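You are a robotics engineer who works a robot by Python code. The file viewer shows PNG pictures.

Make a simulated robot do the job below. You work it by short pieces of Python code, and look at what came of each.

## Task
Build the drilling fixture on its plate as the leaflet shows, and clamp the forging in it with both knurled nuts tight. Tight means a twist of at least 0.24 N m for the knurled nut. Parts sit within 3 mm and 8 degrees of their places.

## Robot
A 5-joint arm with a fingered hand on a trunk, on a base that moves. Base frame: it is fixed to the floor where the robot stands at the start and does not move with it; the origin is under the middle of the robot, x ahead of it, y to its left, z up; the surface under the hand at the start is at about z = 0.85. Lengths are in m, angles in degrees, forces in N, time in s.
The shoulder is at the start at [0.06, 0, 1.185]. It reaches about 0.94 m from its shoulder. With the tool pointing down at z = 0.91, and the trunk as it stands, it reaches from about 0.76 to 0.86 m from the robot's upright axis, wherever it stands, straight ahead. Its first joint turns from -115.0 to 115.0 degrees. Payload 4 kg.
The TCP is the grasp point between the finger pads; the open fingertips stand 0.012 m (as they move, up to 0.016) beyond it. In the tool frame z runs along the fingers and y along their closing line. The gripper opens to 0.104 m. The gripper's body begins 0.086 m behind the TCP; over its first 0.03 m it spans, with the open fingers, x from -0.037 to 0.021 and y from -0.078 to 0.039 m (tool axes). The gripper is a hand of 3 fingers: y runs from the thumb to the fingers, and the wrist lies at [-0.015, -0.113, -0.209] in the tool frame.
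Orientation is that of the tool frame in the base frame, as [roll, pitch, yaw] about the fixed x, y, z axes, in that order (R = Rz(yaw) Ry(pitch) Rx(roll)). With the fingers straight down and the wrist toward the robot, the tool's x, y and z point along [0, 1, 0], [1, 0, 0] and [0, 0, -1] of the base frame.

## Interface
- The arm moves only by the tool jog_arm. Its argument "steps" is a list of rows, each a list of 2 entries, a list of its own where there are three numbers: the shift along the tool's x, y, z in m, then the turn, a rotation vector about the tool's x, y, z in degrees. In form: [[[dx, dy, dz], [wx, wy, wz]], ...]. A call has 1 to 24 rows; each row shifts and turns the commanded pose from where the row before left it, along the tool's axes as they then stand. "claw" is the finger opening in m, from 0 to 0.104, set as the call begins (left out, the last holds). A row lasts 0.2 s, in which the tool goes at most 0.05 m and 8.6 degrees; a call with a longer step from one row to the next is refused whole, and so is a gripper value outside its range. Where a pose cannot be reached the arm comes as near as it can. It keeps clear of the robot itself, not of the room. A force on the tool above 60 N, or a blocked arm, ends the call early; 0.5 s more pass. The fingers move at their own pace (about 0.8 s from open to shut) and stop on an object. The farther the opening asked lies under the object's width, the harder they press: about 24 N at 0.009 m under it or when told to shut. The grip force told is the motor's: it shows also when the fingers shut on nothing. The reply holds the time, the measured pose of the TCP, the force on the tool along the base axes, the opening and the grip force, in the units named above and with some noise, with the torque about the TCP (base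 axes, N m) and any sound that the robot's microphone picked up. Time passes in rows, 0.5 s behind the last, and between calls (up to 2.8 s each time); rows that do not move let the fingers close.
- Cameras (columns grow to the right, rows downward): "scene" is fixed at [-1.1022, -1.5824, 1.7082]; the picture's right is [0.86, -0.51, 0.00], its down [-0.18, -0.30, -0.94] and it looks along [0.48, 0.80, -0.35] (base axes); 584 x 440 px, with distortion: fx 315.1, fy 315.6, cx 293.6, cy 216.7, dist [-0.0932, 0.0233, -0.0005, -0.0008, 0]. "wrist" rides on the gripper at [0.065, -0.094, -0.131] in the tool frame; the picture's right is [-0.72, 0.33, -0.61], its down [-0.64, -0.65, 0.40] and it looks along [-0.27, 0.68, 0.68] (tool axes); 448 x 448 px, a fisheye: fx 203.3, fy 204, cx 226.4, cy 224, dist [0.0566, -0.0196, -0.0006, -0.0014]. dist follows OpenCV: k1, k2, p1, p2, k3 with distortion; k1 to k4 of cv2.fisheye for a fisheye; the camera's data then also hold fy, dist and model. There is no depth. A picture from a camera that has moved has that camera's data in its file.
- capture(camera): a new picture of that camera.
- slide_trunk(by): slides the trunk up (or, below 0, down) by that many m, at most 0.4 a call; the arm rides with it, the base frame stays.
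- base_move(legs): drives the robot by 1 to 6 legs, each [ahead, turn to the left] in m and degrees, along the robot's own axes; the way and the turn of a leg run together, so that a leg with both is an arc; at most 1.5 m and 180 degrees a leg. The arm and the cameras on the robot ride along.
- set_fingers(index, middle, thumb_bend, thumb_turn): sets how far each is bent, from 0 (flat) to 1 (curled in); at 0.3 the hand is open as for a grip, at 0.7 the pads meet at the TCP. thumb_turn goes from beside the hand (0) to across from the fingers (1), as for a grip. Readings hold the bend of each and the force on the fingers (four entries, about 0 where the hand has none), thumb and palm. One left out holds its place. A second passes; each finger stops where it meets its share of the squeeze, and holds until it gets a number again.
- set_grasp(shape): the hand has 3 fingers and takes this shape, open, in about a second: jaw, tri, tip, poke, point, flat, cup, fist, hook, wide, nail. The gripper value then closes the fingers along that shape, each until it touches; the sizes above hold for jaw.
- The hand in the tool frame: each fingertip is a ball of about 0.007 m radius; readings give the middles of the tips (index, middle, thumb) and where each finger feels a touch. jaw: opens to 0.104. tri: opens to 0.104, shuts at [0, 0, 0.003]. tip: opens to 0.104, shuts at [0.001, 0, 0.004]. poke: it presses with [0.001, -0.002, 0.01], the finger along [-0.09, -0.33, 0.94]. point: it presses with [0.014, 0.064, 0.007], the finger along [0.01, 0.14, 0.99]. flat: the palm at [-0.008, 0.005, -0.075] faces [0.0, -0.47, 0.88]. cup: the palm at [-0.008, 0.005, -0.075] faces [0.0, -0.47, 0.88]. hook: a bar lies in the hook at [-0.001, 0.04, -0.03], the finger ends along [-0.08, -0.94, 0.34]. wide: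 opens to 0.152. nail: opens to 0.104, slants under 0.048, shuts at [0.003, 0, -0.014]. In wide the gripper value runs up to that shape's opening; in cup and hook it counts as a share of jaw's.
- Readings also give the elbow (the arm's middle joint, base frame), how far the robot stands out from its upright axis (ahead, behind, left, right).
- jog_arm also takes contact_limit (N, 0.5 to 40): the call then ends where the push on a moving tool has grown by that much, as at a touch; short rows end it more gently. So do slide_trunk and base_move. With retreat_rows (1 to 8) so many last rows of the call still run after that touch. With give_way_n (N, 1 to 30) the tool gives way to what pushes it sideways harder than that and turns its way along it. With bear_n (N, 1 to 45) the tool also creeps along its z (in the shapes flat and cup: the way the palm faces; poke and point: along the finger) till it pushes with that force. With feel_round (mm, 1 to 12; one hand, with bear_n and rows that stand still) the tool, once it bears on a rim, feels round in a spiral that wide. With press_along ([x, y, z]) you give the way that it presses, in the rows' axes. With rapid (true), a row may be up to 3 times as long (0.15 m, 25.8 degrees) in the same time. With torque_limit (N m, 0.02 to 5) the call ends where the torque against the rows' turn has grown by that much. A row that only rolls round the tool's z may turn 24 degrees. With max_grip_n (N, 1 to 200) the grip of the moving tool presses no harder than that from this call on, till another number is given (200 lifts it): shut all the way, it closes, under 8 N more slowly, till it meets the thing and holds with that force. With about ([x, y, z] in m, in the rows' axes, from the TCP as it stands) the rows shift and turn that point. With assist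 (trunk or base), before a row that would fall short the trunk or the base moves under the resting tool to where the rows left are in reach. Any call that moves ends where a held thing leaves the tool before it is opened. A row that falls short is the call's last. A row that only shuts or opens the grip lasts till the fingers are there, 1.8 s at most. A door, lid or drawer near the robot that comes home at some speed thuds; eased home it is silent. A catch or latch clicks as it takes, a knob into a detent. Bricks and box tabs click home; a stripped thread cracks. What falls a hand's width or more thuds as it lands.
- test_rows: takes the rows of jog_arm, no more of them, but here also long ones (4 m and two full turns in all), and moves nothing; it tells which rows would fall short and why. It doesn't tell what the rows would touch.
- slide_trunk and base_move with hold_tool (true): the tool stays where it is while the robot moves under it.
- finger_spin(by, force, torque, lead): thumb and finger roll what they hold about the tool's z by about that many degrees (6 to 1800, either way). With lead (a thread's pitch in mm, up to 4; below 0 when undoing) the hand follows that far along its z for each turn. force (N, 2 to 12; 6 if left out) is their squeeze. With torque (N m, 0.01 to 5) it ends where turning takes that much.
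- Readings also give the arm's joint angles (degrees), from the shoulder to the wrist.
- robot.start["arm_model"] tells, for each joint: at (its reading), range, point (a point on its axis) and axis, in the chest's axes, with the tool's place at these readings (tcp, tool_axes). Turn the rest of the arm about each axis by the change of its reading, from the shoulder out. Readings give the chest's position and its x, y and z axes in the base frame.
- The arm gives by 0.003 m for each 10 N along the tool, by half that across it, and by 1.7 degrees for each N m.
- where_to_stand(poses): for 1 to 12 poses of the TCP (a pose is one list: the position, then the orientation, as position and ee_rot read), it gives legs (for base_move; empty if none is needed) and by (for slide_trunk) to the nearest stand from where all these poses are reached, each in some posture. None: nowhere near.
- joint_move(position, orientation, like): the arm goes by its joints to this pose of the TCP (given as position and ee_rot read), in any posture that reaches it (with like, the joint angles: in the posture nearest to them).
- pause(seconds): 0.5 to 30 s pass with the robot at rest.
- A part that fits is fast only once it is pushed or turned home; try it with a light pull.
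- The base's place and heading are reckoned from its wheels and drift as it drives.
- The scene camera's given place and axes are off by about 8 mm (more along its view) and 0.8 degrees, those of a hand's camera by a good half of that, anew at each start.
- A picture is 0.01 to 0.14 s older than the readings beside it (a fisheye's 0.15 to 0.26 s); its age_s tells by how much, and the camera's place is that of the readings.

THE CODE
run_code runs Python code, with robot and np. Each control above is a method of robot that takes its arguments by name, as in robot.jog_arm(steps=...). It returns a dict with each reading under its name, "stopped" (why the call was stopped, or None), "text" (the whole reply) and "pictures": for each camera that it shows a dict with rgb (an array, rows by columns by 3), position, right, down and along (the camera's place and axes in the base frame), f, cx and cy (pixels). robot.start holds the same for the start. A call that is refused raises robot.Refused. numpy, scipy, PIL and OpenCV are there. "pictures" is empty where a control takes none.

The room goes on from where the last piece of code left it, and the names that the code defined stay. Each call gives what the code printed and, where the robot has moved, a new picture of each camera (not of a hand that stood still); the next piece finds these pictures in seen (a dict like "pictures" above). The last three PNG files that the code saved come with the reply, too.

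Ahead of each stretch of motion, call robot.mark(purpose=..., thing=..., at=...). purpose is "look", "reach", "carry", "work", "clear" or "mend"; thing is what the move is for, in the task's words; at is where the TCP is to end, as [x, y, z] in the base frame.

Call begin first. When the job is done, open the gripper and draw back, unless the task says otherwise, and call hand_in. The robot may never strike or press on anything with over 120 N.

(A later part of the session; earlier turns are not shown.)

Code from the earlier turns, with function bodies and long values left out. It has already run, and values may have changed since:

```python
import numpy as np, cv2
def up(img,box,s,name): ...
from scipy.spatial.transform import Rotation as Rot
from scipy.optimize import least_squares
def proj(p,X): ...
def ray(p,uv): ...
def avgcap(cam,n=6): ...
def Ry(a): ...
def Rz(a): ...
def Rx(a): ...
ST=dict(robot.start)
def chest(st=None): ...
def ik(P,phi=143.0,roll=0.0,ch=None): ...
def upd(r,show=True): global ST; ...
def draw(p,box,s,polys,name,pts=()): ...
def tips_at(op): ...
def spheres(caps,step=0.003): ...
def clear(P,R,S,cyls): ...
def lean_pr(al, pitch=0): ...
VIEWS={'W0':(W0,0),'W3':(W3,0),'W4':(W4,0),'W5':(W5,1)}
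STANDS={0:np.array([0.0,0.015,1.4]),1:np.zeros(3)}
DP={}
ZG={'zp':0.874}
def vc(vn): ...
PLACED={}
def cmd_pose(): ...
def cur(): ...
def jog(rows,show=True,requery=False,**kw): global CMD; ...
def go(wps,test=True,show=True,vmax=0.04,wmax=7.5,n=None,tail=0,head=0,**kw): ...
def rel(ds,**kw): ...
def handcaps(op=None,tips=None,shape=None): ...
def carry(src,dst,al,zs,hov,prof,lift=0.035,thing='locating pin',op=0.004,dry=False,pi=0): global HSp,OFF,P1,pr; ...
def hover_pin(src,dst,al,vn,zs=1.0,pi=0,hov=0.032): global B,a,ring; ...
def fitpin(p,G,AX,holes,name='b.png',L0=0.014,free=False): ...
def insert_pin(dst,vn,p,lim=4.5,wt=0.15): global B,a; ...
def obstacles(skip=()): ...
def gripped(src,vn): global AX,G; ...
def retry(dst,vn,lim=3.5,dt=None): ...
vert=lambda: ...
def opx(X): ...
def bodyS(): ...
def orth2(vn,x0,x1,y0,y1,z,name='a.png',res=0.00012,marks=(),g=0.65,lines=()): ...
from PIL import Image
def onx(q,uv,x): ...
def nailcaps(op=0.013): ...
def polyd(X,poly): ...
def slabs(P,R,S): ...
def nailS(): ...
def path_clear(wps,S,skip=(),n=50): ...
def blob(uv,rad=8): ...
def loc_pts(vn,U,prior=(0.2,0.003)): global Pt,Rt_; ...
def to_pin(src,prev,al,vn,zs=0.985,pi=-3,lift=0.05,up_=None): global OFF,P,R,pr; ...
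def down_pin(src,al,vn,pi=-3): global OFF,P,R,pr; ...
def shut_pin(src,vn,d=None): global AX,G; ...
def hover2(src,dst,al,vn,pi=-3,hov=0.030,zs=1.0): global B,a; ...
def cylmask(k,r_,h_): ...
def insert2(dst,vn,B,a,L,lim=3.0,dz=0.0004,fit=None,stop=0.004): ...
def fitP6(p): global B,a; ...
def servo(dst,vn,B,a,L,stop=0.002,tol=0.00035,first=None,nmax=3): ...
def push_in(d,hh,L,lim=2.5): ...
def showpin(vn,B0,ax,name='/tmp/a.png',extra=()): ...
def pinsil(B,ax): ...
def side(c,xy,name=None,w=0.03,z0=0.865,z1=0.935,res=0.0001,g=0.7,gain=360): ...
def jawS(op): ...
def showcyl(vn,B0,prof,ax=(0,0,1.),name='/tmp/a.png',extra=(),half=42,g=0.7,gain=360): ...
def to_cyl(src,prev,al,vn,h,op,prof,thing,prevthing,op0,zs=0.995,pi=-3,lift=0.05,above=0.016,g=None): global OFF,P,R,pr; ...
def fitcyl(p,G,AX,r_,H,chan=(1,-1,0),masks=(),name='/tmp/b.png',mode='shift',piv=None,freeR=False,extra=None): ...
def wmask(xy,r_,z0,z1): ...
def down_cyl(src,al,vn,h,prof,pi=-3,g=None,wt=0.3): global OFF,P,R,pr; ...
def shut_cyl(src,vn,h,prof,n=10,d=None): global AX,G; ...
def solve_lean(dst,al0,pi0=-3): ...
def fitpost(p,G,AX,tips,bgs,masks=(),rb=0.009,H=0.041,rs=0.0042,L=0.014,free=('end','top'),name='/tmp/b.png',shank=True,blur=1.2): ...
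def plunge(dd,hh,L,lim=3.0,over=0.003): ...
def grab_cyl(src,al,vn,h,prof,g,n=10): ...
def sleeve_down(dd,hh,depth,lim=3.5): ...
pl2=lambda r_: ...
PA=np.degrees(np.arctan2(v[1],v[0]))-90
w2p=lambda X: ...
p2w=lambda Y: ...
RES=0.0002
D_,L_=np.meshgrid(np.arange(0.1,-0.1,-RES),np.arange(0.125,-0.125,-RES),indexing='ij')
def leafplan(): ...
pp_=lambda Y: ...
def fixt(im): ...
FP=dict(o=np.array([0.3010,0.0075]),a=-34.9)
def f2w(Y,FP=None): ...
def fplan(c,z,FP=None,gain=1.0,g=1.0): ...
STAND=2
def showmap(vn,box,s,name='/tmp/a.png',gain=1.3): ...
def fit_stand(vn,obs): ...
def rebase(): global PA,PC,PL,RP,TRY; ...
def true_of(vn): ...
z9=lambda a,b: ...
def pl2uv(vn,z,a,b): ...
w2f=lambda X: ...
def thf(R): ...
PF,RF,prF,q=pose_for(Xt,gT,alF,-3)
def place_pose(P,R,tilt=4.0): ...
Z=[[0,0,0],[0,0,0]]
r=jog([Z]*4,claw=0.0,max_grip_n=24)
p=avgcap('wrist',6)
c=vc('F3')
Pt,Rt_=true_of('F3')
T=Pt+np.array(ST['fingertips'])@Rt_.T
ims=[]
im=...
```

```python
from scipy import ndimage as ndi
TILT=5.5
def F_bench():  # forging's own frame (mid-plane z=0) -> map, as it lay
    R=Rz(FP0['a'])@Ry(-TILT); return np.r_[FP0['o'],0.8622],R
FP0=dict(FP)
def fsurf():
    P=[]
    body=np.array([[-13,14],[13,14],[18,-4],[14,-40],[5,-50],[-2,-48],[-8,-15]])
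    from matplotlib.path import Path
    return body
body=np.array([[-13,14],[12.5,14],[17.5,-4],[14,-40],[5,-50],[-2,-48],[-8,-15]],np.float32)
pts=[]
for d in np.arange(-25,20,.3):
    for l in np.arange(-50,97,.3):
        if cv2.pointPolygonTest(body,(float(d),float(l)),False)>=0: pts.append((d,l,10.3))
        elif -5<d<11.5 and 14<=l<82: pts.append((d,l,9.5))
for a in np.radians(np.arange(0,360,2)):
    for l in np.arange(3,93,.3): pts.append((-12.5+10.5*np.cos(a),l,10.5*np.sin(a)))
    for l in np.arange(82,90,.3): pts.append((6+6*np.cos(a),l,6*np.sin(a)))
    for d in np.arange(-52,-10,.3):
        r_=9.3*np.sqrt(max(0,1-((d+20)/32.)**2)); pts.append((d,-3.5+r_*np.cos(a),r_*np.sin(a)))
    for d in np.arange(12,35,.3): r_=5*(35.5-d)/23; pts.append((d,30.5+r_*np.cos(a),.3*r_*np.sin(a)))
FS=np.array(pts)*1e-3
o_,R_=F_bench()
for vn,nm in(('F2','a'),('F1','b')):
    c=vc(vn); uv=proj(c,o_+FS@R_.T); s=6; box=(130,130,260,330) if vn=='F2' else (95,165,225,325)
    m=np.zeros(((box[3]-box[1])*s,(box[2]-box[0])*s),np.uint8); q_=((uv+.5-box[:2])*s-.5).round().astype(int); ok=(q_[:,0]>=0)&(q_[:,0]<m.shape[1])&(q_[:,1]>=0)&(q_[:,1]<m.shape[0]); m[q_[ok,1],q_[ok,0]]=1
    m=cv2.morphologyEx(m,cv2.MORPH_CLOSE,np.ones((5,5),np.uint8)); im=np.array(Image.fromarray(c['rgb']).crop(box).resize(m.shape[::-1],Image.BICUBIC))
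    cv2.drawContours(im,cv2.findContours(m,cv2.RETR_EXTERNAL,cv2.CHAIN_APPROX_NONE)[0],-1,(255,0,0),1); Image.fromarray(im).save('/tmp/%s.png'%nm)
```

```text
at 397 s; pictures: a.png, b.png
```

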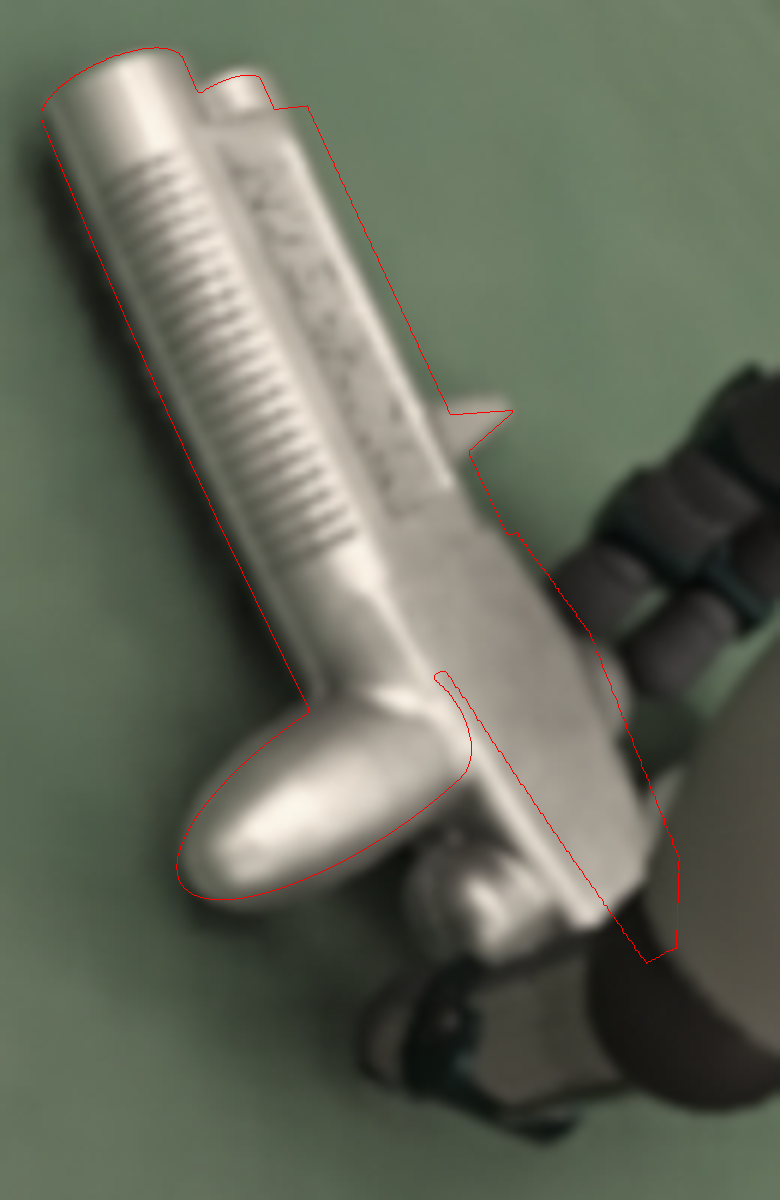

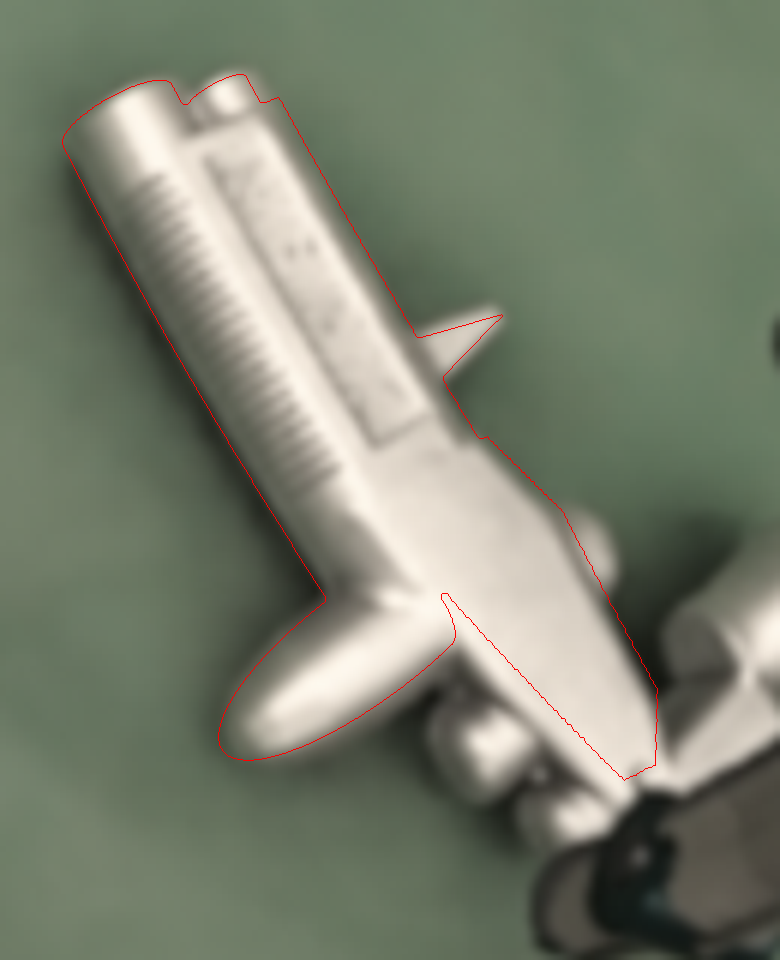

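```python
def make_template(vn,T,excl):
    c=vc(vn); o_,R_=T; X=o_+FS@R_.T; uv=proj(c,X); dist=np.linalg.norm(X-c['position'],axis=1); D=np.full((448,448),9.)
    q_=uv.round().astype(int); np.minimum.at(D,(q_[:,1],q_[:,0]),dist); m=D<9
    dd,idx=ndi.distance_transform_edt(~m,return_indices=True); D=D[idx[0],idx[1]]; m=dd<=1.5
    ex=np.zeros((448,448),np.uint8); [cv2.fillPoly(ex,[np.array(e,np.int32)],1) for e in excl]; m&=ex==0
    vv,uu=np.nonzero(m); U=np.c_[uu,vv].astype(float); Xw=c['position']+ray(c,U)*D[vv,uu][:,None]
    return dict(X=(Xw-o_)@R_,U=U,img=c['rgbf'],m=m)
def feat(img,s):
    g=np.log(img.mean(2)+15); a=ndi.gaussian_filter(g,s); return a-ndi.gaussian_filter(g,s*2.5+1.5)
def ftrack(c,T0,TP,ss=(3,1.6,0.7),show=True):
    o0,R0=T0; x=np.zeros(6)
    for s in ss:
        A=feat(TP['img'],s); B=feat(c['rgbf'],s); a=A[TP['U'][:,1].astype(int),TP['U'][:,0].astype(int)]
        def f(x):
            uv=proj(c,o0+x[3:]+TP['X']@(Rot.from_rotvec(x[:3]).as_matrix()@R0).T); return ndi.map_coordinates(B,uv.T[::-1],order=1,mode='nearest')-a
        r=least_squares(f,x,loss='soft_l1',f_scale=0.02,x_scale=[.01]*3+[.001]*3,diff_step=None,jac='3-point'); x=r.x
    if show: print('track rms %.3f of %.3f'%(np.sqrt(np.mean(r.fun**2)),a.std()))
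    return o0+x[3:],Rot.from_rotvec(x[:3]).as_matrix()@R0
TP2=make_template('F2',F_bench(),[[(215,215),(260,215),(260,330),(190,330),(190,290),(215,284),(226,281),(232,270),(225,245)]])
T3=ftrack(vc('F3'),(F_bench()[0]+[-0.002,-0.001,0],Rz(4)@F_bench()[1]),TP2)
def fdesc(T):
    o,R=T; e=Rot.from_matrix(R).as_euler('ZYX',degrees=True); return 'o %s yaw %.2f pitch(far side down +) %.2f roll(left up +) %.2f'%(o.round(4),*e)
print(fdesc(F_bench())); print(fdesc(T3))
T1=ftrack(vc('F1'),F_bench(),TP2); print('F1 check',fdesc(T1))
Pt,Rt_=true_of('F3'); TH=((T3[0]-Pt)@Rt_,Rt_.T@T3[1])
tips=(Pt+np.array(ST['fingertips'])@Rt_.T-T3[0])@T3[1]; print('tips in forging frame',(tips*1e3).round(1))
def seat(dz=0,dl=0.0005): return np.r_[p2w([0,dl]),ZG['zp']+0.0194+0.0105+dz],Rz(PA)
def hand_for(T,TH): R=T[1]@TH[1].T; return T[0]-R@TH[0],R
Pp,Rp=hand_for(seat(),TH); S=spheres(handcaps(tips=ST['fingertips'],shape='jaw')); ob=obstacles()
print(PLACED); print({k:round(clear(Pp,Rp,S,{k:v})[0]*1e3,1) for k,v in ob.items() if clear(Pp,Rp,S,{k:v})[0]<0.02})
```

```text
track rms 0.036 of 0.090
o [0.3069 0.0072 0.8622] yaw -34.94 pitch(far side down +) -5.50 roll(left up +) 0.00
o [0.3036 0.0065 0.8638] yaw -30.20 pitch(far side down +) -5.27 roll(left up +) 0.41
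track rms 0.066 of 0.090
F1 check o [0.3116 0.0048 0.8556] yaw -32.02 pitch(far side down +) -1.66 roll(left up +) 4.06
tips in forging frame [[ 22.4  -3.5  -4.8]
 [ 25.4 -22.6  -1.6]
 [-27.9 -25.6  -0.8]]
{'C': (0.0102, 0.019), 'B': (0.0102, 0.019), 'A': (0.0102, 0.019), 'P4': (0.0045, 0.041), 'P1': (0.0045, 0.041), 'P3': (0.0045, 0.041), 'P5': (0.0045, 0.041), 'P6': (0.0045, 0.041), 'P2': (0.0045, 0.041), 'HL': (0.009, 0.05), 'HR': (0.009, 0.05), 'slL': (0.0085, 0.0395), 'slR': (0.0085, 0.0395)}
{'B': np.float64(10.1), 'P3': np.float64(2.1), 'P5': np.float64(-5.1), 'slR': np.float64(16.3)}
at 397 s; pictures: none, as the robot has not moved
```

```python
def grip_rel(th,al,pi,idx=(0.0235,-0.0038),zt=-0.0005):
    """hand pose in the forging's frame: closing angle th, lean al, pitch pi"""
    R=Rz(th)@np.array([[0,1,0],[1,0,0],[0,0,-1.]])@Rx(pi)@Ry(al)
    for op in np.arange(0.05,0.03,-0.0002):
        T=tips_at(op)@R.T; P=np.r_[idx,0]-T[0]; P[2]=zt-T[2][2]
        if (P+T[2])[0]>-0.0277: break
    return P,R,op
ob=obstacles(); To,Rs=seat()
for al in(0,-4,-8,-17):
  for th in(23,25,27):
    P,R,op=grip_rel(th,al,2); T=P+tips_at(op)@R.T; out=[]
    for o2 in(op,op+0.008):
        S=jawS(o2); out.append({k:float(round(clear(To+Rs@P,Rs@R,S,{k:ob[k]})[0]*1e3,1)) for k in('P3','P5','slR','SRt')})
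    print(al,th,'op %.3f'%op,(T*1e3).round(1).tolist(),out)
c0,C0=chest()
for back in(0,0.05,0.1,0.15,0.2,0.25):
    ch=(c0-C0[:,0]*back,C0)
    print(back,[(al,round(float(np.degrees(np.arctan2(*ik(PF,*lean_pr(al,-3),ch=ch)[1][1::-1,1]))+30.2),1)) for al in(0,-4,-8,-12,-17,-20)],ik(PF,*lean_pr(-4,-3),ch=ch)[0].round(0))
```

```text
0 23 op 0.044 [[23.5, -3.8, -3.5], [31.1, -19.4, -3.6], [-27.6, -31.3, -0.5]] [{'P3': 3.6, 'P5': 1.6, 'slR': 9.4, 'SRt': 10.4}, {'P3': 4.3, 'P5': 3.3, 'slR': 7.1, 'SRt': 8.6}]
0 25 op 0.045 [[23.5, -3.8, -3.6], [31.6, -19.1, -3.6], [-27.5, -33.4, -0.5]] [{'P3': 3.4, 'P5': 3.8, 'slR': 7.5, 'SRt': 8.3}, {'P3': 4.1, 'P5': 5.5, 'slR': 5.0, 'SRt': 6.3}]
0 27 op 0.046 [[23.5, -3.8, -3.6], [32.2, -18.8, -3.6], [-27.5, -35.7, -0.5]] [{'P3': 3.1, 'P5': 6.0, 'slR': 5.6, 'SRt': 6.2}, {'P3': 4.0, 'P5': 7.9, 'slR': 2.8, 'SRt': 3.9}]
-4 23 op 0.044 [[23.5, -3.8, -3.9], [31.1, -19.3, -2.7], [-27.6, -31.2, -0.5]] [{'P3': 2.9, 'P5': 1.4, 'slR': 10.1, 'SRt': 11.7}, {'P3': 4.3, 'P5': 3.2, 'slR': 7.6, 'SRt': 10.0}]
-4 25 op 0.045 [[23.5, -3.8, -3.9], [31.7, -19.0, -2.7], [-27.6, -33.4, -0.5]] [{'P3': 2.6, 'P5': 3.6, 'slR': 8.1, 'SRt': 9.5}, {'P3': 4.1, 'P5': 5.4, 'slR': 5.5, 'SRt': 7.6}]
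-4 27 op 0.046 [[23.5, -3.8, -4.0], [32.2, -18.7, -2.8], [-27.6, -35.7, -0.5]] [{'P3': 2.2, 'P5': 5.9, 'slR': 6.1, 'SRt': 7.2}, {'P3': 3.9, 'P5': 7.8, 'slR': 3.3, 'SRt': 5.1}]
-8 23 op 0.044 [[23.5, -3.8, -4.2], [31.1, -19.2, -1.9], [-27.7, -31.1, -0.5]] [{'P3': 2.1, 'P5': 0.8, 'slR': 10.7, 'SRt': 13.1}, {'P3': 4.1, 'P5': 2.9, 'slR': 8.2, 'SRt': 11.4}]
-8 25 op 0.045 [[23.5, -3.8, -4.3], [31.7, -18.9, -1.9], [-27.6, -33.3, -0.5]] [{'P3': 1.7, 'P5': 3.0, 'slR': 8.7, 'SRt': 10.8}, {'P3': 3.8, 'P5': 5.2, 'slR': 6.0, 'SRt': 9.0}]
-8 27 op 0.046 [[23.5, -3.8, -4.3], [32.2, -18.6, -1.9], [-27.6, -35.6, -0.5]] [{'P3': 1.3, 'P5': 5.4, 'slR': 6.6, 'SRt': 8.4}, {'P3': 3.3, 'P5': 7.6, 'slR': 3.8, 'SRt': 6.5}]
-17 23 op 0.044 [[23.5, -3.8, -5.0], [31.0, -18.6, 0.0], [-27.6, -30.7, -0.5]] [{'P3': 0.3, 'P5': -1.0, 'slR': 12.0, 'SRt': 16.3}, {'P3': 2.7, 'P5': 1.6, 'slR': 9.0, 'SRt': 13.5}]
-17 25 op 0.045 [[23.5, -3.8, -5.1], [31.5, -18.3, -0.0], [-27.5, -32.9, -0.5]] [{'P3': -0.2, 'P5': 1.2, 'slR': 10.0, 'SRt': 13.9}, {'P3': 2.1, 'P5': 3.7, 'slR': 7.0, 'SRt': 11.5}]
-17 27 op 0.046 [[23.5, -3.8, -5.1], [32.0, -18.0, -0.1], [-27.5, -35.2, -0.5]] [{'P3': -0.8, 'P5': 3.5, 'slR': 7.9, 'SRt': 11.4}, {'P3': 1.5, 'P5': 6.0, 'slR': 4.9, 'SRt': 9.4}]
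0 [(0, 1.4), (-4, 6.9), (-8, 12.3), (-12, 17.5), (-17, 23.6), (-20, 27.1)] [106.  60.   0. 127.   0. -46.  -6.]
0.05 [(0, 7.9), (-4, 13.4), (-8, 18.8), (-12, 24.0), (-17, 30.2), (-20, 33.6)] [100.  60.   0. 128.   0. -48.  -6.]
0.1 [(0, 14.7), (-4, 20.1), (-8, 25.5), (-12, 30.8), (-17, 36.9), (-20, 40.4)] [ 93.  60.   0. 129.   0. -49.  -6.]
0.15 [(0, 21.5), (-4, 26.9), (-8, 32.4), (-12, 37.6), (-17, 43.7), (-20, 47.2)] [ 86.  60.   0. 129.   0. -48.  -6.]
0.2 [(0, 28.2), (-4, 33.6), (-8, 39.0), (-12, 44.2), (-17, 50.4), (-20, 53.8)] [ 80.  60.   0. 127.   0. -47.  -6.]
0.25 [(0, 34.6), (-4, 40.0), (-8, 45.4), (-12, 50.6), (-17, 56.7), (-20, 60.2)] [ 73.  60.   0. 125.   0. -45.  -6.]
at 397 s; pictures: none, as the robot has not moved
```

```python
robot.mark(purpose='mend',thing='forging',at=[0.295,-0.008,0.905])
r=jog([Z]*2,claw=0.058)
r=rel([[0,0,0.004],[0,0,0.01],[0,0,0.014],[0,0,0.009],[0,0,0.003]])
r=upd(robot.base_move(legs=[[-0.14,0]],hold_tool=True)); CMD=cmd_pose(); print(CMD, cur()[2:])
p=avgcap('wrist',6); up(p['rgb'],(0,0,448,448),2.2,'/tmp/a.png')
```

```text
clock: 398.4 | position: [0.2963, -0.0074, 0.8645] | ft_force: [-0.3, -0.4, 0.1] | mean force: [0.29, 0.02, -0.44] | torque: [-0.01, 0.03, 0.0] | grip_width: 0.0584 | finger_force: 0.1 | bend: [0.47, 0.48, 0.48, 1.0] | finger forces: [0.0, 0.1, 0.1, 0.1, 0.1, 0.0] | fingertips: [[0.0052, 0.0371, 0.0041], [-0.0115, 0.0364, 0.0045], [0.0, -0.0384, 0.0029]] | rot [176.9, 12.2, 77.0] | cmd [ 0.2946 -0.0083  0.8642]
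clock: 399.7 | position: [0.2953, -0.0087, 0.9037] | ft_force: [0.0, -0.3, 0.1] | torque: [0.01, -0.04, -0.01] | grip_width: 0.0582 | finger_force: 0.0 | bend: [0.48, 0.48, 0.48, 1.0] | finger forces: [0.1, 0.0, 0.1, 0.1, 0.0, 0.0] | fingertips: [[0.0064, 0.0361, 0.0039], [-0.0115, 0.0364, 0.0045], [0.0, -0.0384, 0.0029]] | rot [176.9, 12.2, 77.0] | cmd [ 0.2946 -0.0083  0.9042]
clock: 400.6
position: [0.2937, -0.01, 0.9041]
ee_rot: [176.8, 11.8, 77.3]
ft_force: [0.0, 1.1, -0.4]
torque: [-0.02, 0.03, -0.01]
grip_width: 0.0582
finger_force: 0.1
shape: jaw
bend: [0.48, 0.48, 0.48, 1.0]
finger forces: [0.1, 0.0, 0.1, 0.0, 0.0, 0.0]
fingertips: [[0.0064, 0.0361, 0.0039], [-0.0115, 0.0364, 0.0045], [0.0, -0.0384, 0.0029]]
joint angles: [104.4, 52.5, 0.0, 131.3, 0.0, -45.5, -18.0]
elbow: [0.1685, 0.0488, 1.4609]
trunk travel left (down, up): [-0.798, 0.192]
robot x, y, heading: [-0.1092, 0.1217, 78.0]
stands out: [0.286, 0.286, 0.326, 0.487]
chest position: [-0.1075, 0.1208, 1.286]
chest axes: [[0.2068, 0.9784, -0.0003], [-0.9784, 0.2068, 0.0001], [0.0001, 0.0003, 1.0]]
cut short: leg 1
(array([ 0.2943, -0.0093,  0.9042]), array([[ 0.2153,  0.9765,  0.0096],
       [ 0.9548, -0.2084, -0.2121],
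       [-0.2051,  0.0549, -0.9772]])) (np.float64(138.36058866680457), np.float64(-17.956998468409044))
at 401 s; pictures: scene, wrist, a.png
```

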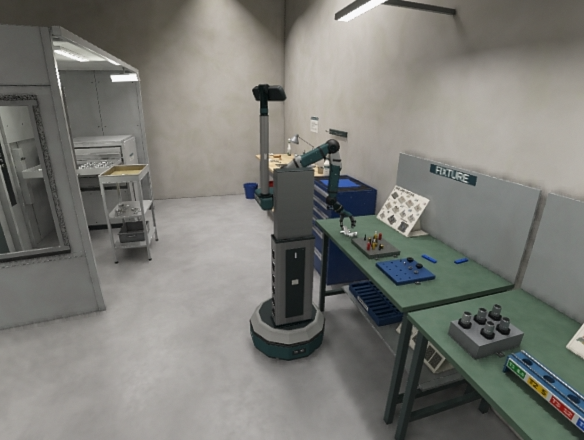

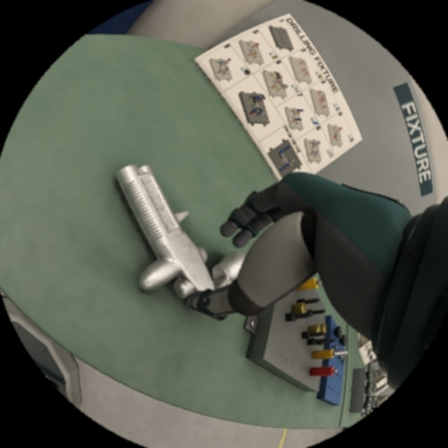

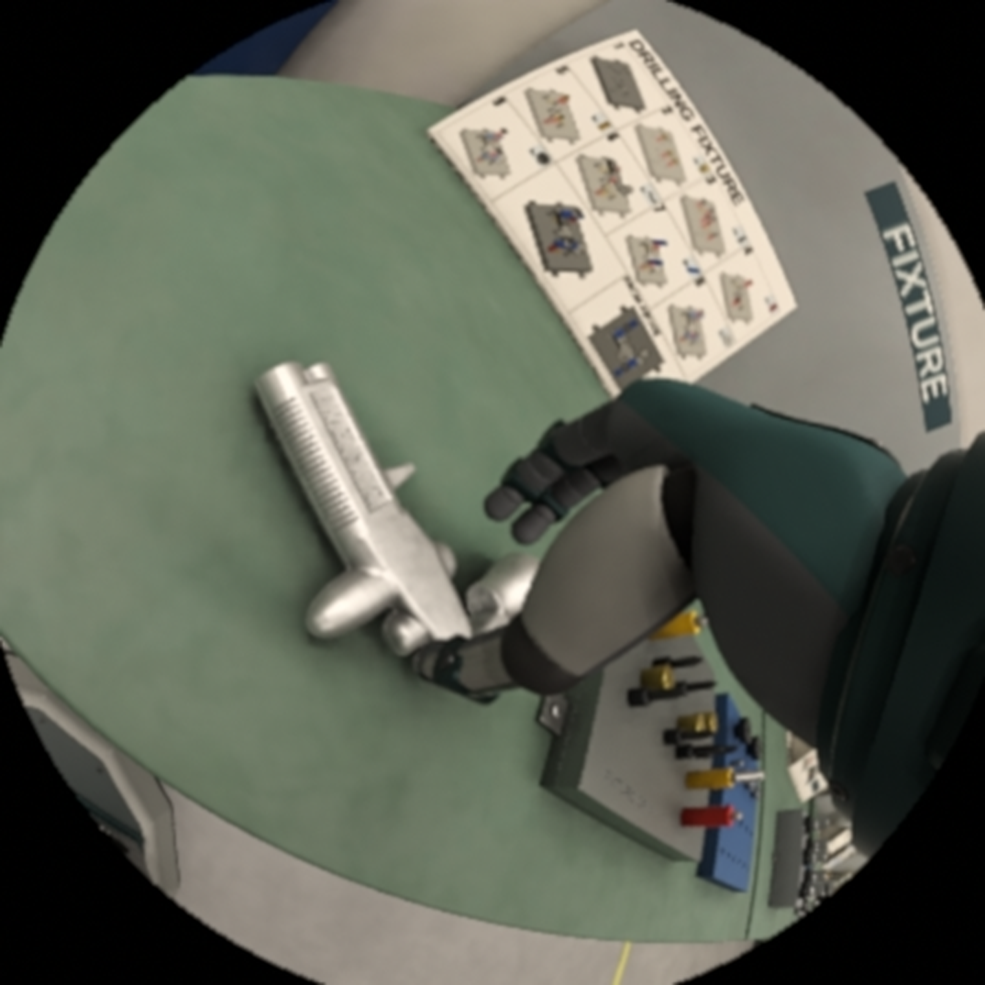

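```python
c0,C0=chest(); TB=(T3[0]-[0,0,0.0016],Rz(-30.2)@Ry(-TILT))
Pg,Rg,op=grip_rel(25.5,-4,2,zt=-0.0003); Pw=TB[0]+TB[1]@Pg; Rw=TB[1]@Rg; print(Pw,Rot.from_matrix(Rw).as_euler('xyz',degrees=True))
def fit_pr(P,R,ch=None,x0=None):
    f=lambda v:Rot.from_matrix(ik(P,*v,ch=ch)[1]@R.T).as_rotvec()*[1,1,0.05]
    v=least_squares(f,x0 if x0 is not None else [140.,-5.]).x; return v,np.degrees(Rot.from_matrix(ik(P,*v,ch=ch)[1]@R.T).as_rotvec())
for back in(0.11,0.12,0.13,0.14): print(back,fit_pr(Pw,Rw,(c0-C0[:,0]*back,C0)))
back=0.13; pr,_=fit_pr(Pw,Rw,(c0-C0[:,0]*back,C0))
robot.mark(purpose='mend',thing='forging',at=(Pw+[0,0,0.045]).tolist())
r=go([np.r_[Pw+[0,0,0.045]+C0[:,0]*back,pr]],claw=0.062)
r=upd(robot.base_move(legs=[[-back,0]])); CMD=cmd_pose(); print(CMD, cur()[2:])
p=avgcap('wrist',6); STAND=3; STANDS[3]=np.zeros(3); VIEWS['F4']=(p,3); DP['F4']=np.zeros(6); showmap('F4',(230,230,390,410),6)
```

```text
[ 0.2924 -0.0118  0.8639] [177.0171   6.3595  84.9893]
0.11 (array([139.5894,  -9.8139]), array([-0.0007,  0.0001, -0.2041]))
0.12 (array([139.589 ,  -9.8071]), array([ 0.0037, -0.0008,  1.1584]))
0.13 (array([139.5886,  -9.8004]), array([ 0.0081, -0.0016,  2.5197]))
0.14 (array([139.5882,  -9.7937]), array([ 0.0125, -0.0023,  3.878 ]))
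clock: 402.6 | position: [0.3195, 0.1173, 0.909] | ft_force: [-0.1, -0.4, 0.3] | torque: [-0.01, -0.02, 0.0] | grip_width: 0.0609 | finger_force: 0.0 | bend: [0.46, 0.46, 0.47, 0.99] | finger forces: [0.0, 0.0, 0.0, 0.1, 0.0, 0.0] | fingertips: [[0.0063, 0.0381, 0.0042], [-0.011, 0.039, 0.0039], [0.0006, -0.0388, 0.0031]] | rot [177.2, 6.3, 87.6] | cmd [0.3203 0.1159 0.9088]
clock: 404.4
position: [0.2915, -0.0097, 0.907]
ee_rot: [177.2, 6.3, 87.6]
ft_force: [0.4, 0.0, -0.5]
torque: [0.0, -0.01, -0.04]
grip_width: 0.0609
finger_force: 0.1
shape: jaw
bend: [0.46, 0.46, 0.47, 0.99]
finger forces: [0.0, 0.1, 0.0, 0.0, 0.1, 0.0]
fingertips: [[0.0063, 0.0381, 0.0042], [-0.011, 0.039, 0.0039], [0.0006, -0.0388, 0.0031]]
joint angles: [87.9, 51.0, 0.0, 133.6, 0.0, -44.9, -9.7]
elbow: [0.1624, 0.0028, 1.4682]
trunk travel left (down, up): [-0.798, 0.192]
robot x, y, heading: [-0.1344, -0.0038, 78.0]
stands out: [0.286, 0.286, 0.326, 0.488]
chest position: [-0.1335, -0.0062, 1.2843]
chest axes: [[0.2075, 0.9782, -0.0005], [-0.9782, 0.2075, 0.0001], [0.0002, 0.0005, 1.0]]
(array([ 0.2925, -0.0109,  0.9092]), array([[ 0.0426,  0.9981,  0.045 ],
       [ 0.9931, -0.0374, -0.111 ],
       [-0.1091,  0.0494, -0.9928]])) (np.float64(139.73082193620678), np.float64(-9.676714551561906))
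at 404 s; pictures: scene, wrist, a.png
```

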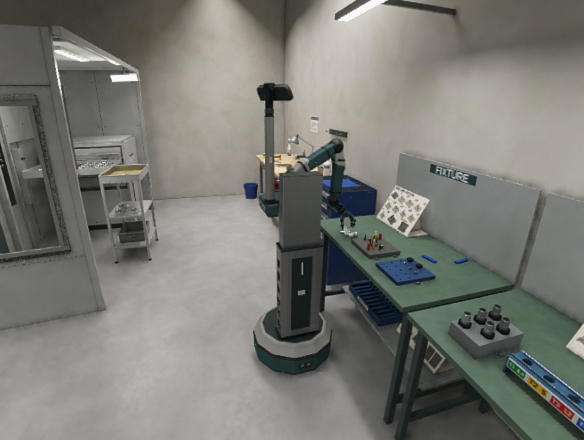

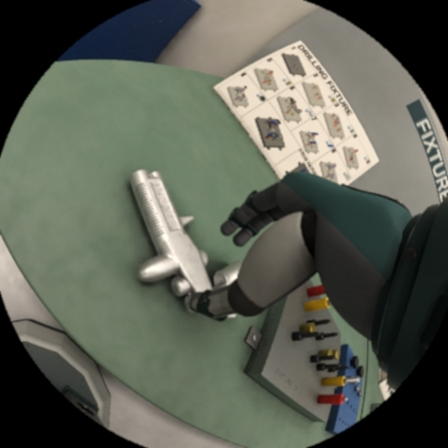

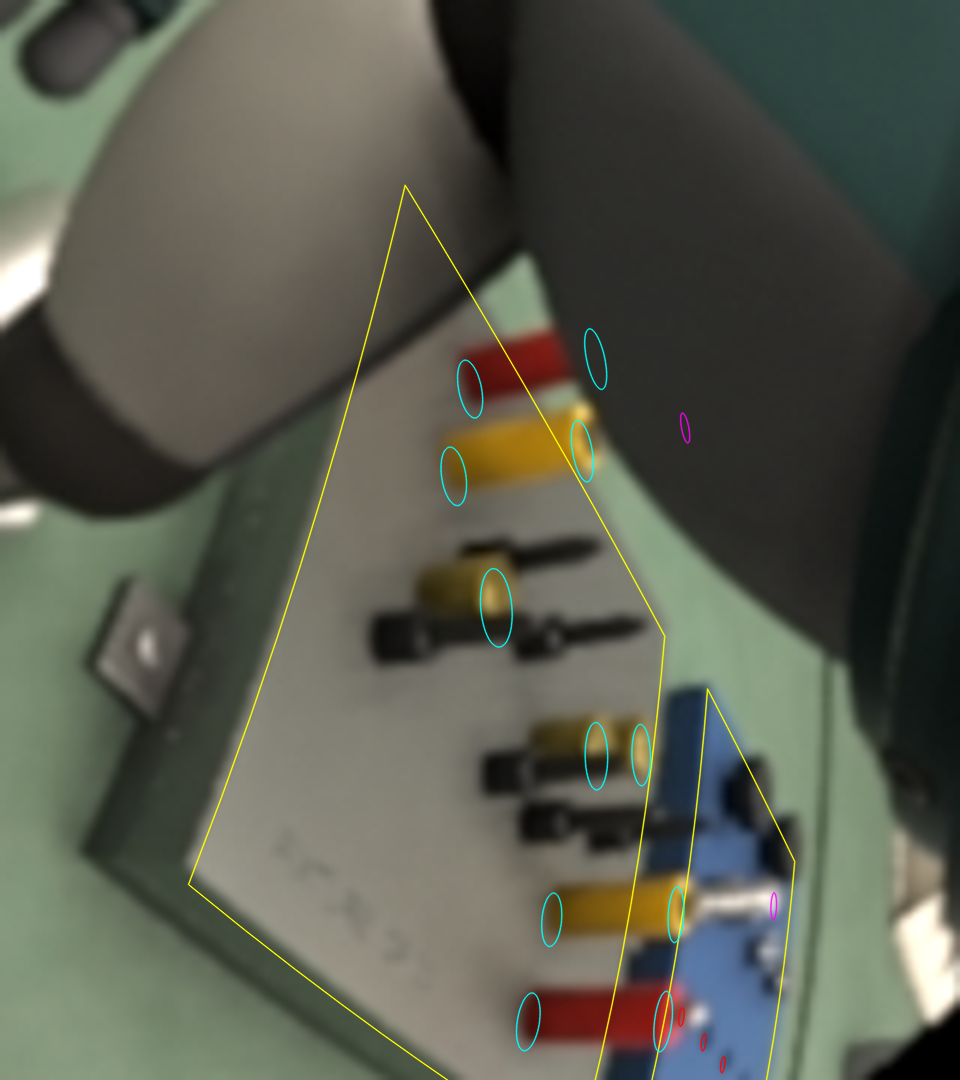

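```python
def ftrack(c,T0,TP,ss=(3,1.6,0.7),show=True,free=(0,1,2,3,4,5),sc=1.0):
    o0,R0=T0; free=list(free); y=np.zeros(len(free)); xs=np.array([.01]*3+[.001]*3)[free]
    def full(y): x=np.zeros(6); x[free]=y; return x
    for s in ss:
        A=feat(TP['img'],s*sc); B=feat(c['rgbf'],s); a=A[TP['U'][:,1].astype(int),TP['U'][:,0].astype(int)]
        def f(y):
            x=full(y); uv=proj(c,o0+x[3:]+TP['X']@(Rot.from_rotvec(x[:3]).as_matrix()@R0).T); return ndi.map_coordinates(B,uv.T[::-1],order=1,mode='nearest')-a
        r=least_squares(f,y,loss='soft_l1',f_scale=0.02,x_scale=xs,jac='3-point'); y=r.x
    if show: print('track rms %.3f of %.3f'%(np.sqrt(np.mean(r.fun**2)),a.std()))
    x=full(y); return o0+x[3:],Rot.from_rotvec(x[:3]).as_matrix()@R0
def fshow(c,T,box,s,name,polys=()):
    uv=proj(c,T[0]+FS@T[1].T); m=np.zeros(((box[3]-box[1])*s,(box[2]-box[0])*s),np.uint8); q_=((uv+.5-box[:2])*s-.5).round().astype(int); ok=(q_[:,0]>=0)&(q_[:,0]<m.shape[1])&(q_[:,1]>=0)&(q_[:,1]<m.shape[0]); m[q_[ok,1],q_[ok,0]]=1
    m=cv2.morphologyEx(m,cv2.MORPH_CLOSE,np.ones((5,5),np.uint8)); im=draw(c,box,s,polys,name)
    cv2.drawContours(im,cv2.findContours(m,cv2.RETR_EXTERNAL,cv2.CHAIN_APPROX_NONE)[0],-1,(255,0,0),1); Image.fromarray(im).save(name)
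def frect(c,T,z=0.009,gain=1.0,g=1.0):
    X=np.c_[D_.ravel(),L_.ravel(),np.full(D_.size,z)]@T[1].T+T[0]; uv=proj(c,X).astype(np.float32)
    return cv2.remap(np.clip((c['rgbf']/255)**g*255*gain,0,255).astype(np.float32),uv[:,0].reshape(D_.shape),uv[:,1].reshape(D_.shape),cv2.INTER_CUBIC).clip(0,255).astype(np.uint8)
c=vc('F4'); T4=ftrack(c,TB,TP2,free=(2,3,4),sc=1.2); print(fdesc(TB)); print(fdesc(T4))
T4b=ftrack(c,T4,TP2,ss=(1.2,0.7),sc=1.2); print(fdesc(T4b))
fshow(c,T4,(110,150,250,330),6,'/tmp/a.png')
Image.fromarray(np.vstack([frect(vc('F2'),F_bench())[280:820,100:1000],frect(c,T4)[280:820,100:1000]])).save('/tmp/b.png')
```

```text
track rms 0.051 of 0.095
o [0.3036 0.0065 0.8622] yaw -30.20 pitch(far side down +) -5.50 roll(left up +) 0.00
o [0.3079 0.0069 0.8622] yaw -31.43 pitch(far side down +) -5.50 roll(left up +) 0.00
track rms 0.051 of 0.095
o [0.3079 0.0069 0.8622] yaw -31.43 pitch(far side down +) -5.50 roll(left up +) 0.00
at 404 s; pictures: a.png, b.png
```

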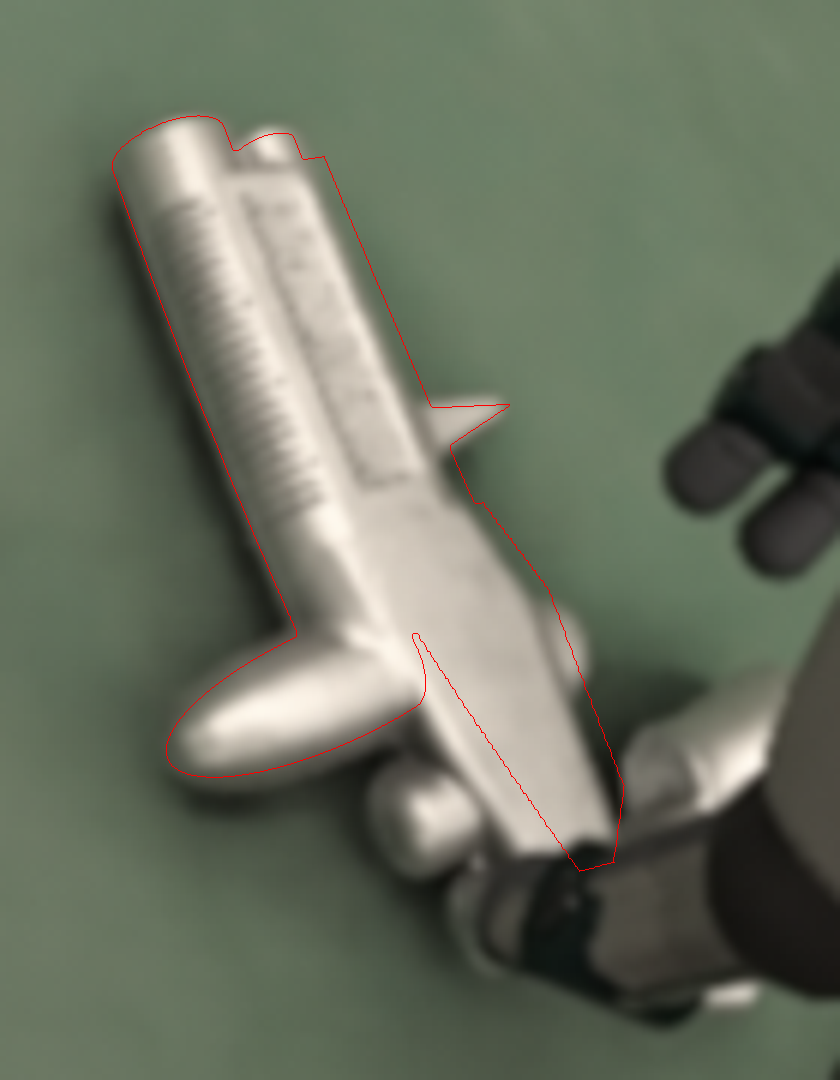

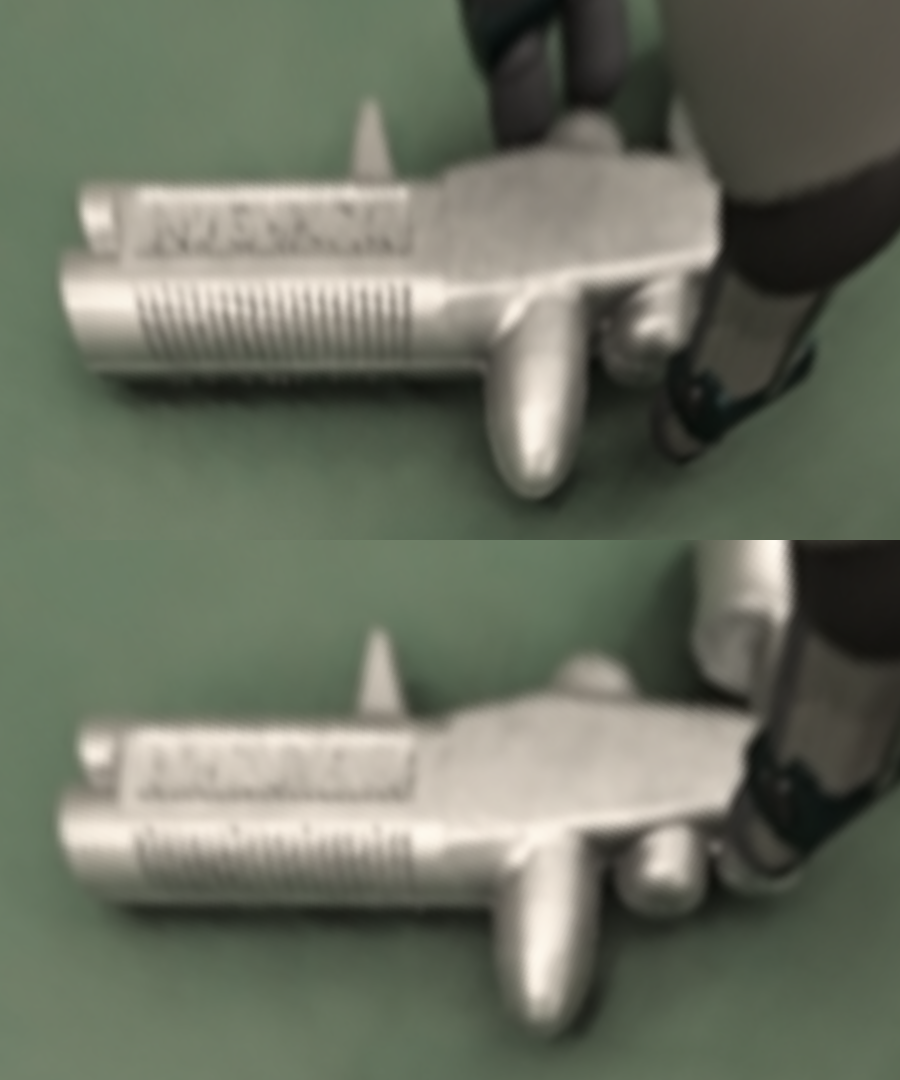

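```python
def ftrack(c,T0,TP,ss=(3,1.6,0.8),show=True,free=(0,1,2,3,4,5),sc=1.0,it=15,w0=None):
    o,R=T0; free=list(free); h=np.array([.002]*3+[.0001]*3)
    for s in ss:
        A=feat(TP['img'],s*sc); B=feat(c['rgbf'],s); a=A[TP['U'][:,1].astype(int),TP['U'][:,0].astype(int)]
        def f(x):
            uv=proj(c,o+x[3:]+TP['X']@(Rot.from_rotvec(x[:3]).as_matrix()@R).T); return ndi.map_coordinates(B,uv.T[::-1],order=1,mode='nearest')-a
        for i in range(it):
            e=f(np.zeros(6)); J=np.stack([(f(np.eye(6)[k]*h)-f(-np.eye(6)[k]*h))/2 for k in free],1); w=1/np.sqrt(1+(e/0.03)**2)
            if w0 is not None: w=w*w0
            x=np.zeros(6); x[free]=-np.linalg.solve(J.T@(J*w[:,None]),J.T@(w*e))*h[free]; o=o+x[3:]; R=Rot.from_rotvec(x[:3]).as_matrix()@R
    if show: print('track rms %.3f of %.3f'%(np.sqrt(np.mean(e**2)),a.std()))
    return o,R
T4=ftrack(c,T4,TP2,free=(2,3,4),sc=1.2); print(fdesc(T4))
T4c=ftrack(c,T4,TP2,free=(2,3,4,5),ss=(1.2,.8),sc=1.2); print(fdesc(T4c))
T4b=ftrack(c,T4,TP2,ss=(1.2,0.8),sc=1.2); print(fdesc(T4b))
print(fdesc(ftrack(vc('F1'),F_bench(),TP2,ss=(1.2,0.8),sc=1.35)))
print(fdesc(ftrack(vc('F3'),T3,TP2,ss=(1.2,0.8))))
Image.fromarray(np.vstack([frect(vc('F2'),F_bench())[280:820,100:1000],frect(c,T4c)[280:820,100:1000],frect(c,T4b)[280:820,100:1000]])).save('/tmp/b.png')
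```

```text
track rms 0.045 of 0.099
o [0.307  0.0069 0.8622] yaw -32.10 pitch(far side down +) -5.50 roll(left up +) -0.00
track rms 0.045 of 0.099
o [0.3064 0.0071 0.8631] yaw -32.12 pitch(far side down +) -5.50 roll(left up +) -0.00
track rms 0.042 of 0.099
o [0.306  0.0073 0.8627] yaw -32.05 pitch(far side down +) -2.33 roll(left up +) 0.44
track rms 0.048 of 0.103
o [0.3064 0.0072 0.8632] yaw -35.37 pitch(far side down +) 0.58 roll(left up +) -0.50
track rms 0.033 of 0.094
o [0.3035 0.006  0.8637] yaw -30.40 pitch(far side down +) -5.70 roll(left up +) 0.21
at 404 s; pictures: b.png
```

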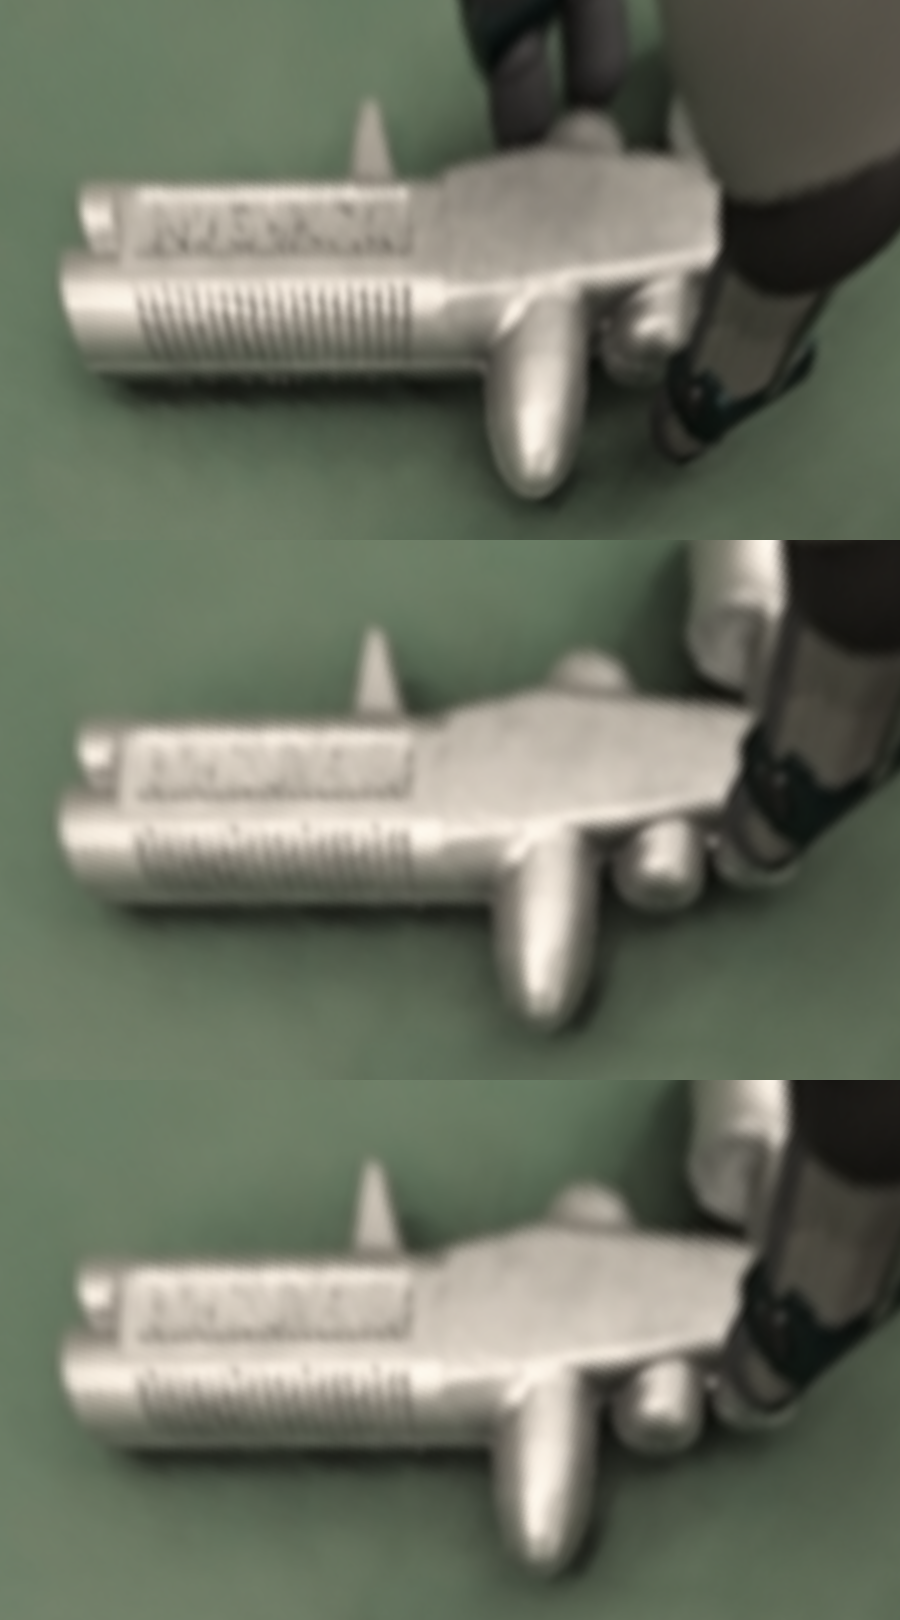

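```python
TB=(np.array([0.307,0.0069,0.8622]),Rz(-31.9)@Ry(-TILT))
def world_grip(TB,th,al,pi,**kw):
    Pg,Rg,op=grip_rel(th,al,pi,**kw); Pw=TB[0]+TB[1]@Pg; Rw=TB[1]@Rg; pr,e=fit_pr(Pw,Rw); return Pw,pr,e,op
for al in(-2,-1,0): print(al,world_grip(TB,25.5,al,2,zt=0.0003))
Pw,pr,e,op=world_grip(TB,25.5,-1,2,zt=0.0003)
T=Pw+tips_at(op)@ik(Pw,*pr)[1].T; print(T.round(4),((T-TB[0])@TB[1]*1e3).round(1))
OFF=np.array([-0.0003,0.0,-0.0003])
robot.mark(purpose='reach',thing='forging',at=Pw.tolist())
r=go([np.r_[Pw+[0,0,0.028],pr],np.r_[Pw+[0,0,0.005],pr]],vmax=0.015)
if not r['stopped']: r=rel([[0,0,-0.0025]]*2,contact_limit=2.5)
p=avgcap('wrist',6); VIEWS['F5']=(p,STAND); DP['F5']=np.zeros(6); c=vc('F5'); Pt,Rt_=true_of('F5')
T5=ftrack(c,TB,TP2,free=(2,3,4),ss=(2,1.2,.8)); print(fdesc(T5)); T5b=ftrack(c,T5,TP2,ss=(1.2,.8)); print(fdesc(T5b))
for o2 in(0.061,0.045): print(((Pt+tips_at(o2)@Rt_.T-T5[0])@T5[1]*1e3).round(1).tolist())
up(p['rgb'],(120,140,340,360),4.5,'/tmp/b.png')
```

```text
-2 (array([ 0.2952, -0.0112,  0.8644]), array([139.8174,  -6.7182]), array([ 0.0052, -0.001 ,  1.6054]), np.float64(0.04540000000000003))
-1 (array([ 0.2952, -0.0113,  0.8644]), array([139.9009,  -5.1812]), array([ 0.0008, -0.0001,  0.2345]), np.float64(0.04540000000000003))
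0 (array([ 0.2952, -0.0113,  0.8644]), array([139.963 ,  -3.6395]), array([-0.0037,  0.0006, -1.1403]), np.float64(0.04540000000000003))
[[ 0.3251 -0.0087  0.8616]
 [ 0.3241 -0.026   0.8627]
 [ 0.2656 -0.0076  0.8599]] [[ 23.4  -3.7  -2.9]
 [ 31.8 -18.9  -2.6]
 [-27.6 -34.2   0.3]]
clock: 405.4 | position: [0.2956, -0.0114, 0.8713] | ft_force: [-0.7, -0.2, 0.3] | torque: [-0.02, -0.01, 0.02] | grip_width: 0.0609 | finger_force: 0.1 | bend: [0.46, 0.46, 0.47, 0.99] | finger forces: [0.0, 0.0, 0.1, 0.0, 0.0, 0.0] | fingertips: [[0.0063, 0.0381, 0.0042], [-0.011, 0.039, 0.0039], [0.0006, -0.0388, 0.0031]] | rot [177.1, 3.3, 83.8] | cmd [ 0.2955 -0.0113  0.8697]
clock: 406.1 | position: [0.2962, -0.0102, 0.8651] | ft_force: [0.1, 0.0, -0.3] | torque: [0.01, 0.03, 0.02] | grip_width: 0.0609 | finger_force: 0.1 | bend: [0.46, 0.46, 0.47, 0.99] | finger forces: [0.0, 0.1, 0.1, 0.1, 0.0, 0.0] | fingertips: [[0.0063, 0.0381, 0.0042], [-0.011, 0.039, 0.0039], [0.0006, -0.0388, 0.0031]] | rot [177.2, 3.4, 83.7] | cmd [ 0.2955 -0.0113  0.8647]
track rms 0.036 of 0.094
o [0.3038 0.0049 0.8622] yaw -32.43 pitch(far side down +) -5.50 roll(left up +) 0.00
track rms 0.030 of 0.094
o [0.3058 0.0044 0.8598] yaw -32.05 pitch(far side down +) -5.27 roll(left up +) 0.46
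[[31.9, 4.1, -2.9], [40.5, -11.0, -2.6], [-32.5, -33.9, 1.2]]
[[24.8, 0.6, -2.6], [33.3, -14.5, -2.3], [-25.5, -30.3, 0.9]]
at 406 s; pictures: scene, wrist, b.png
```

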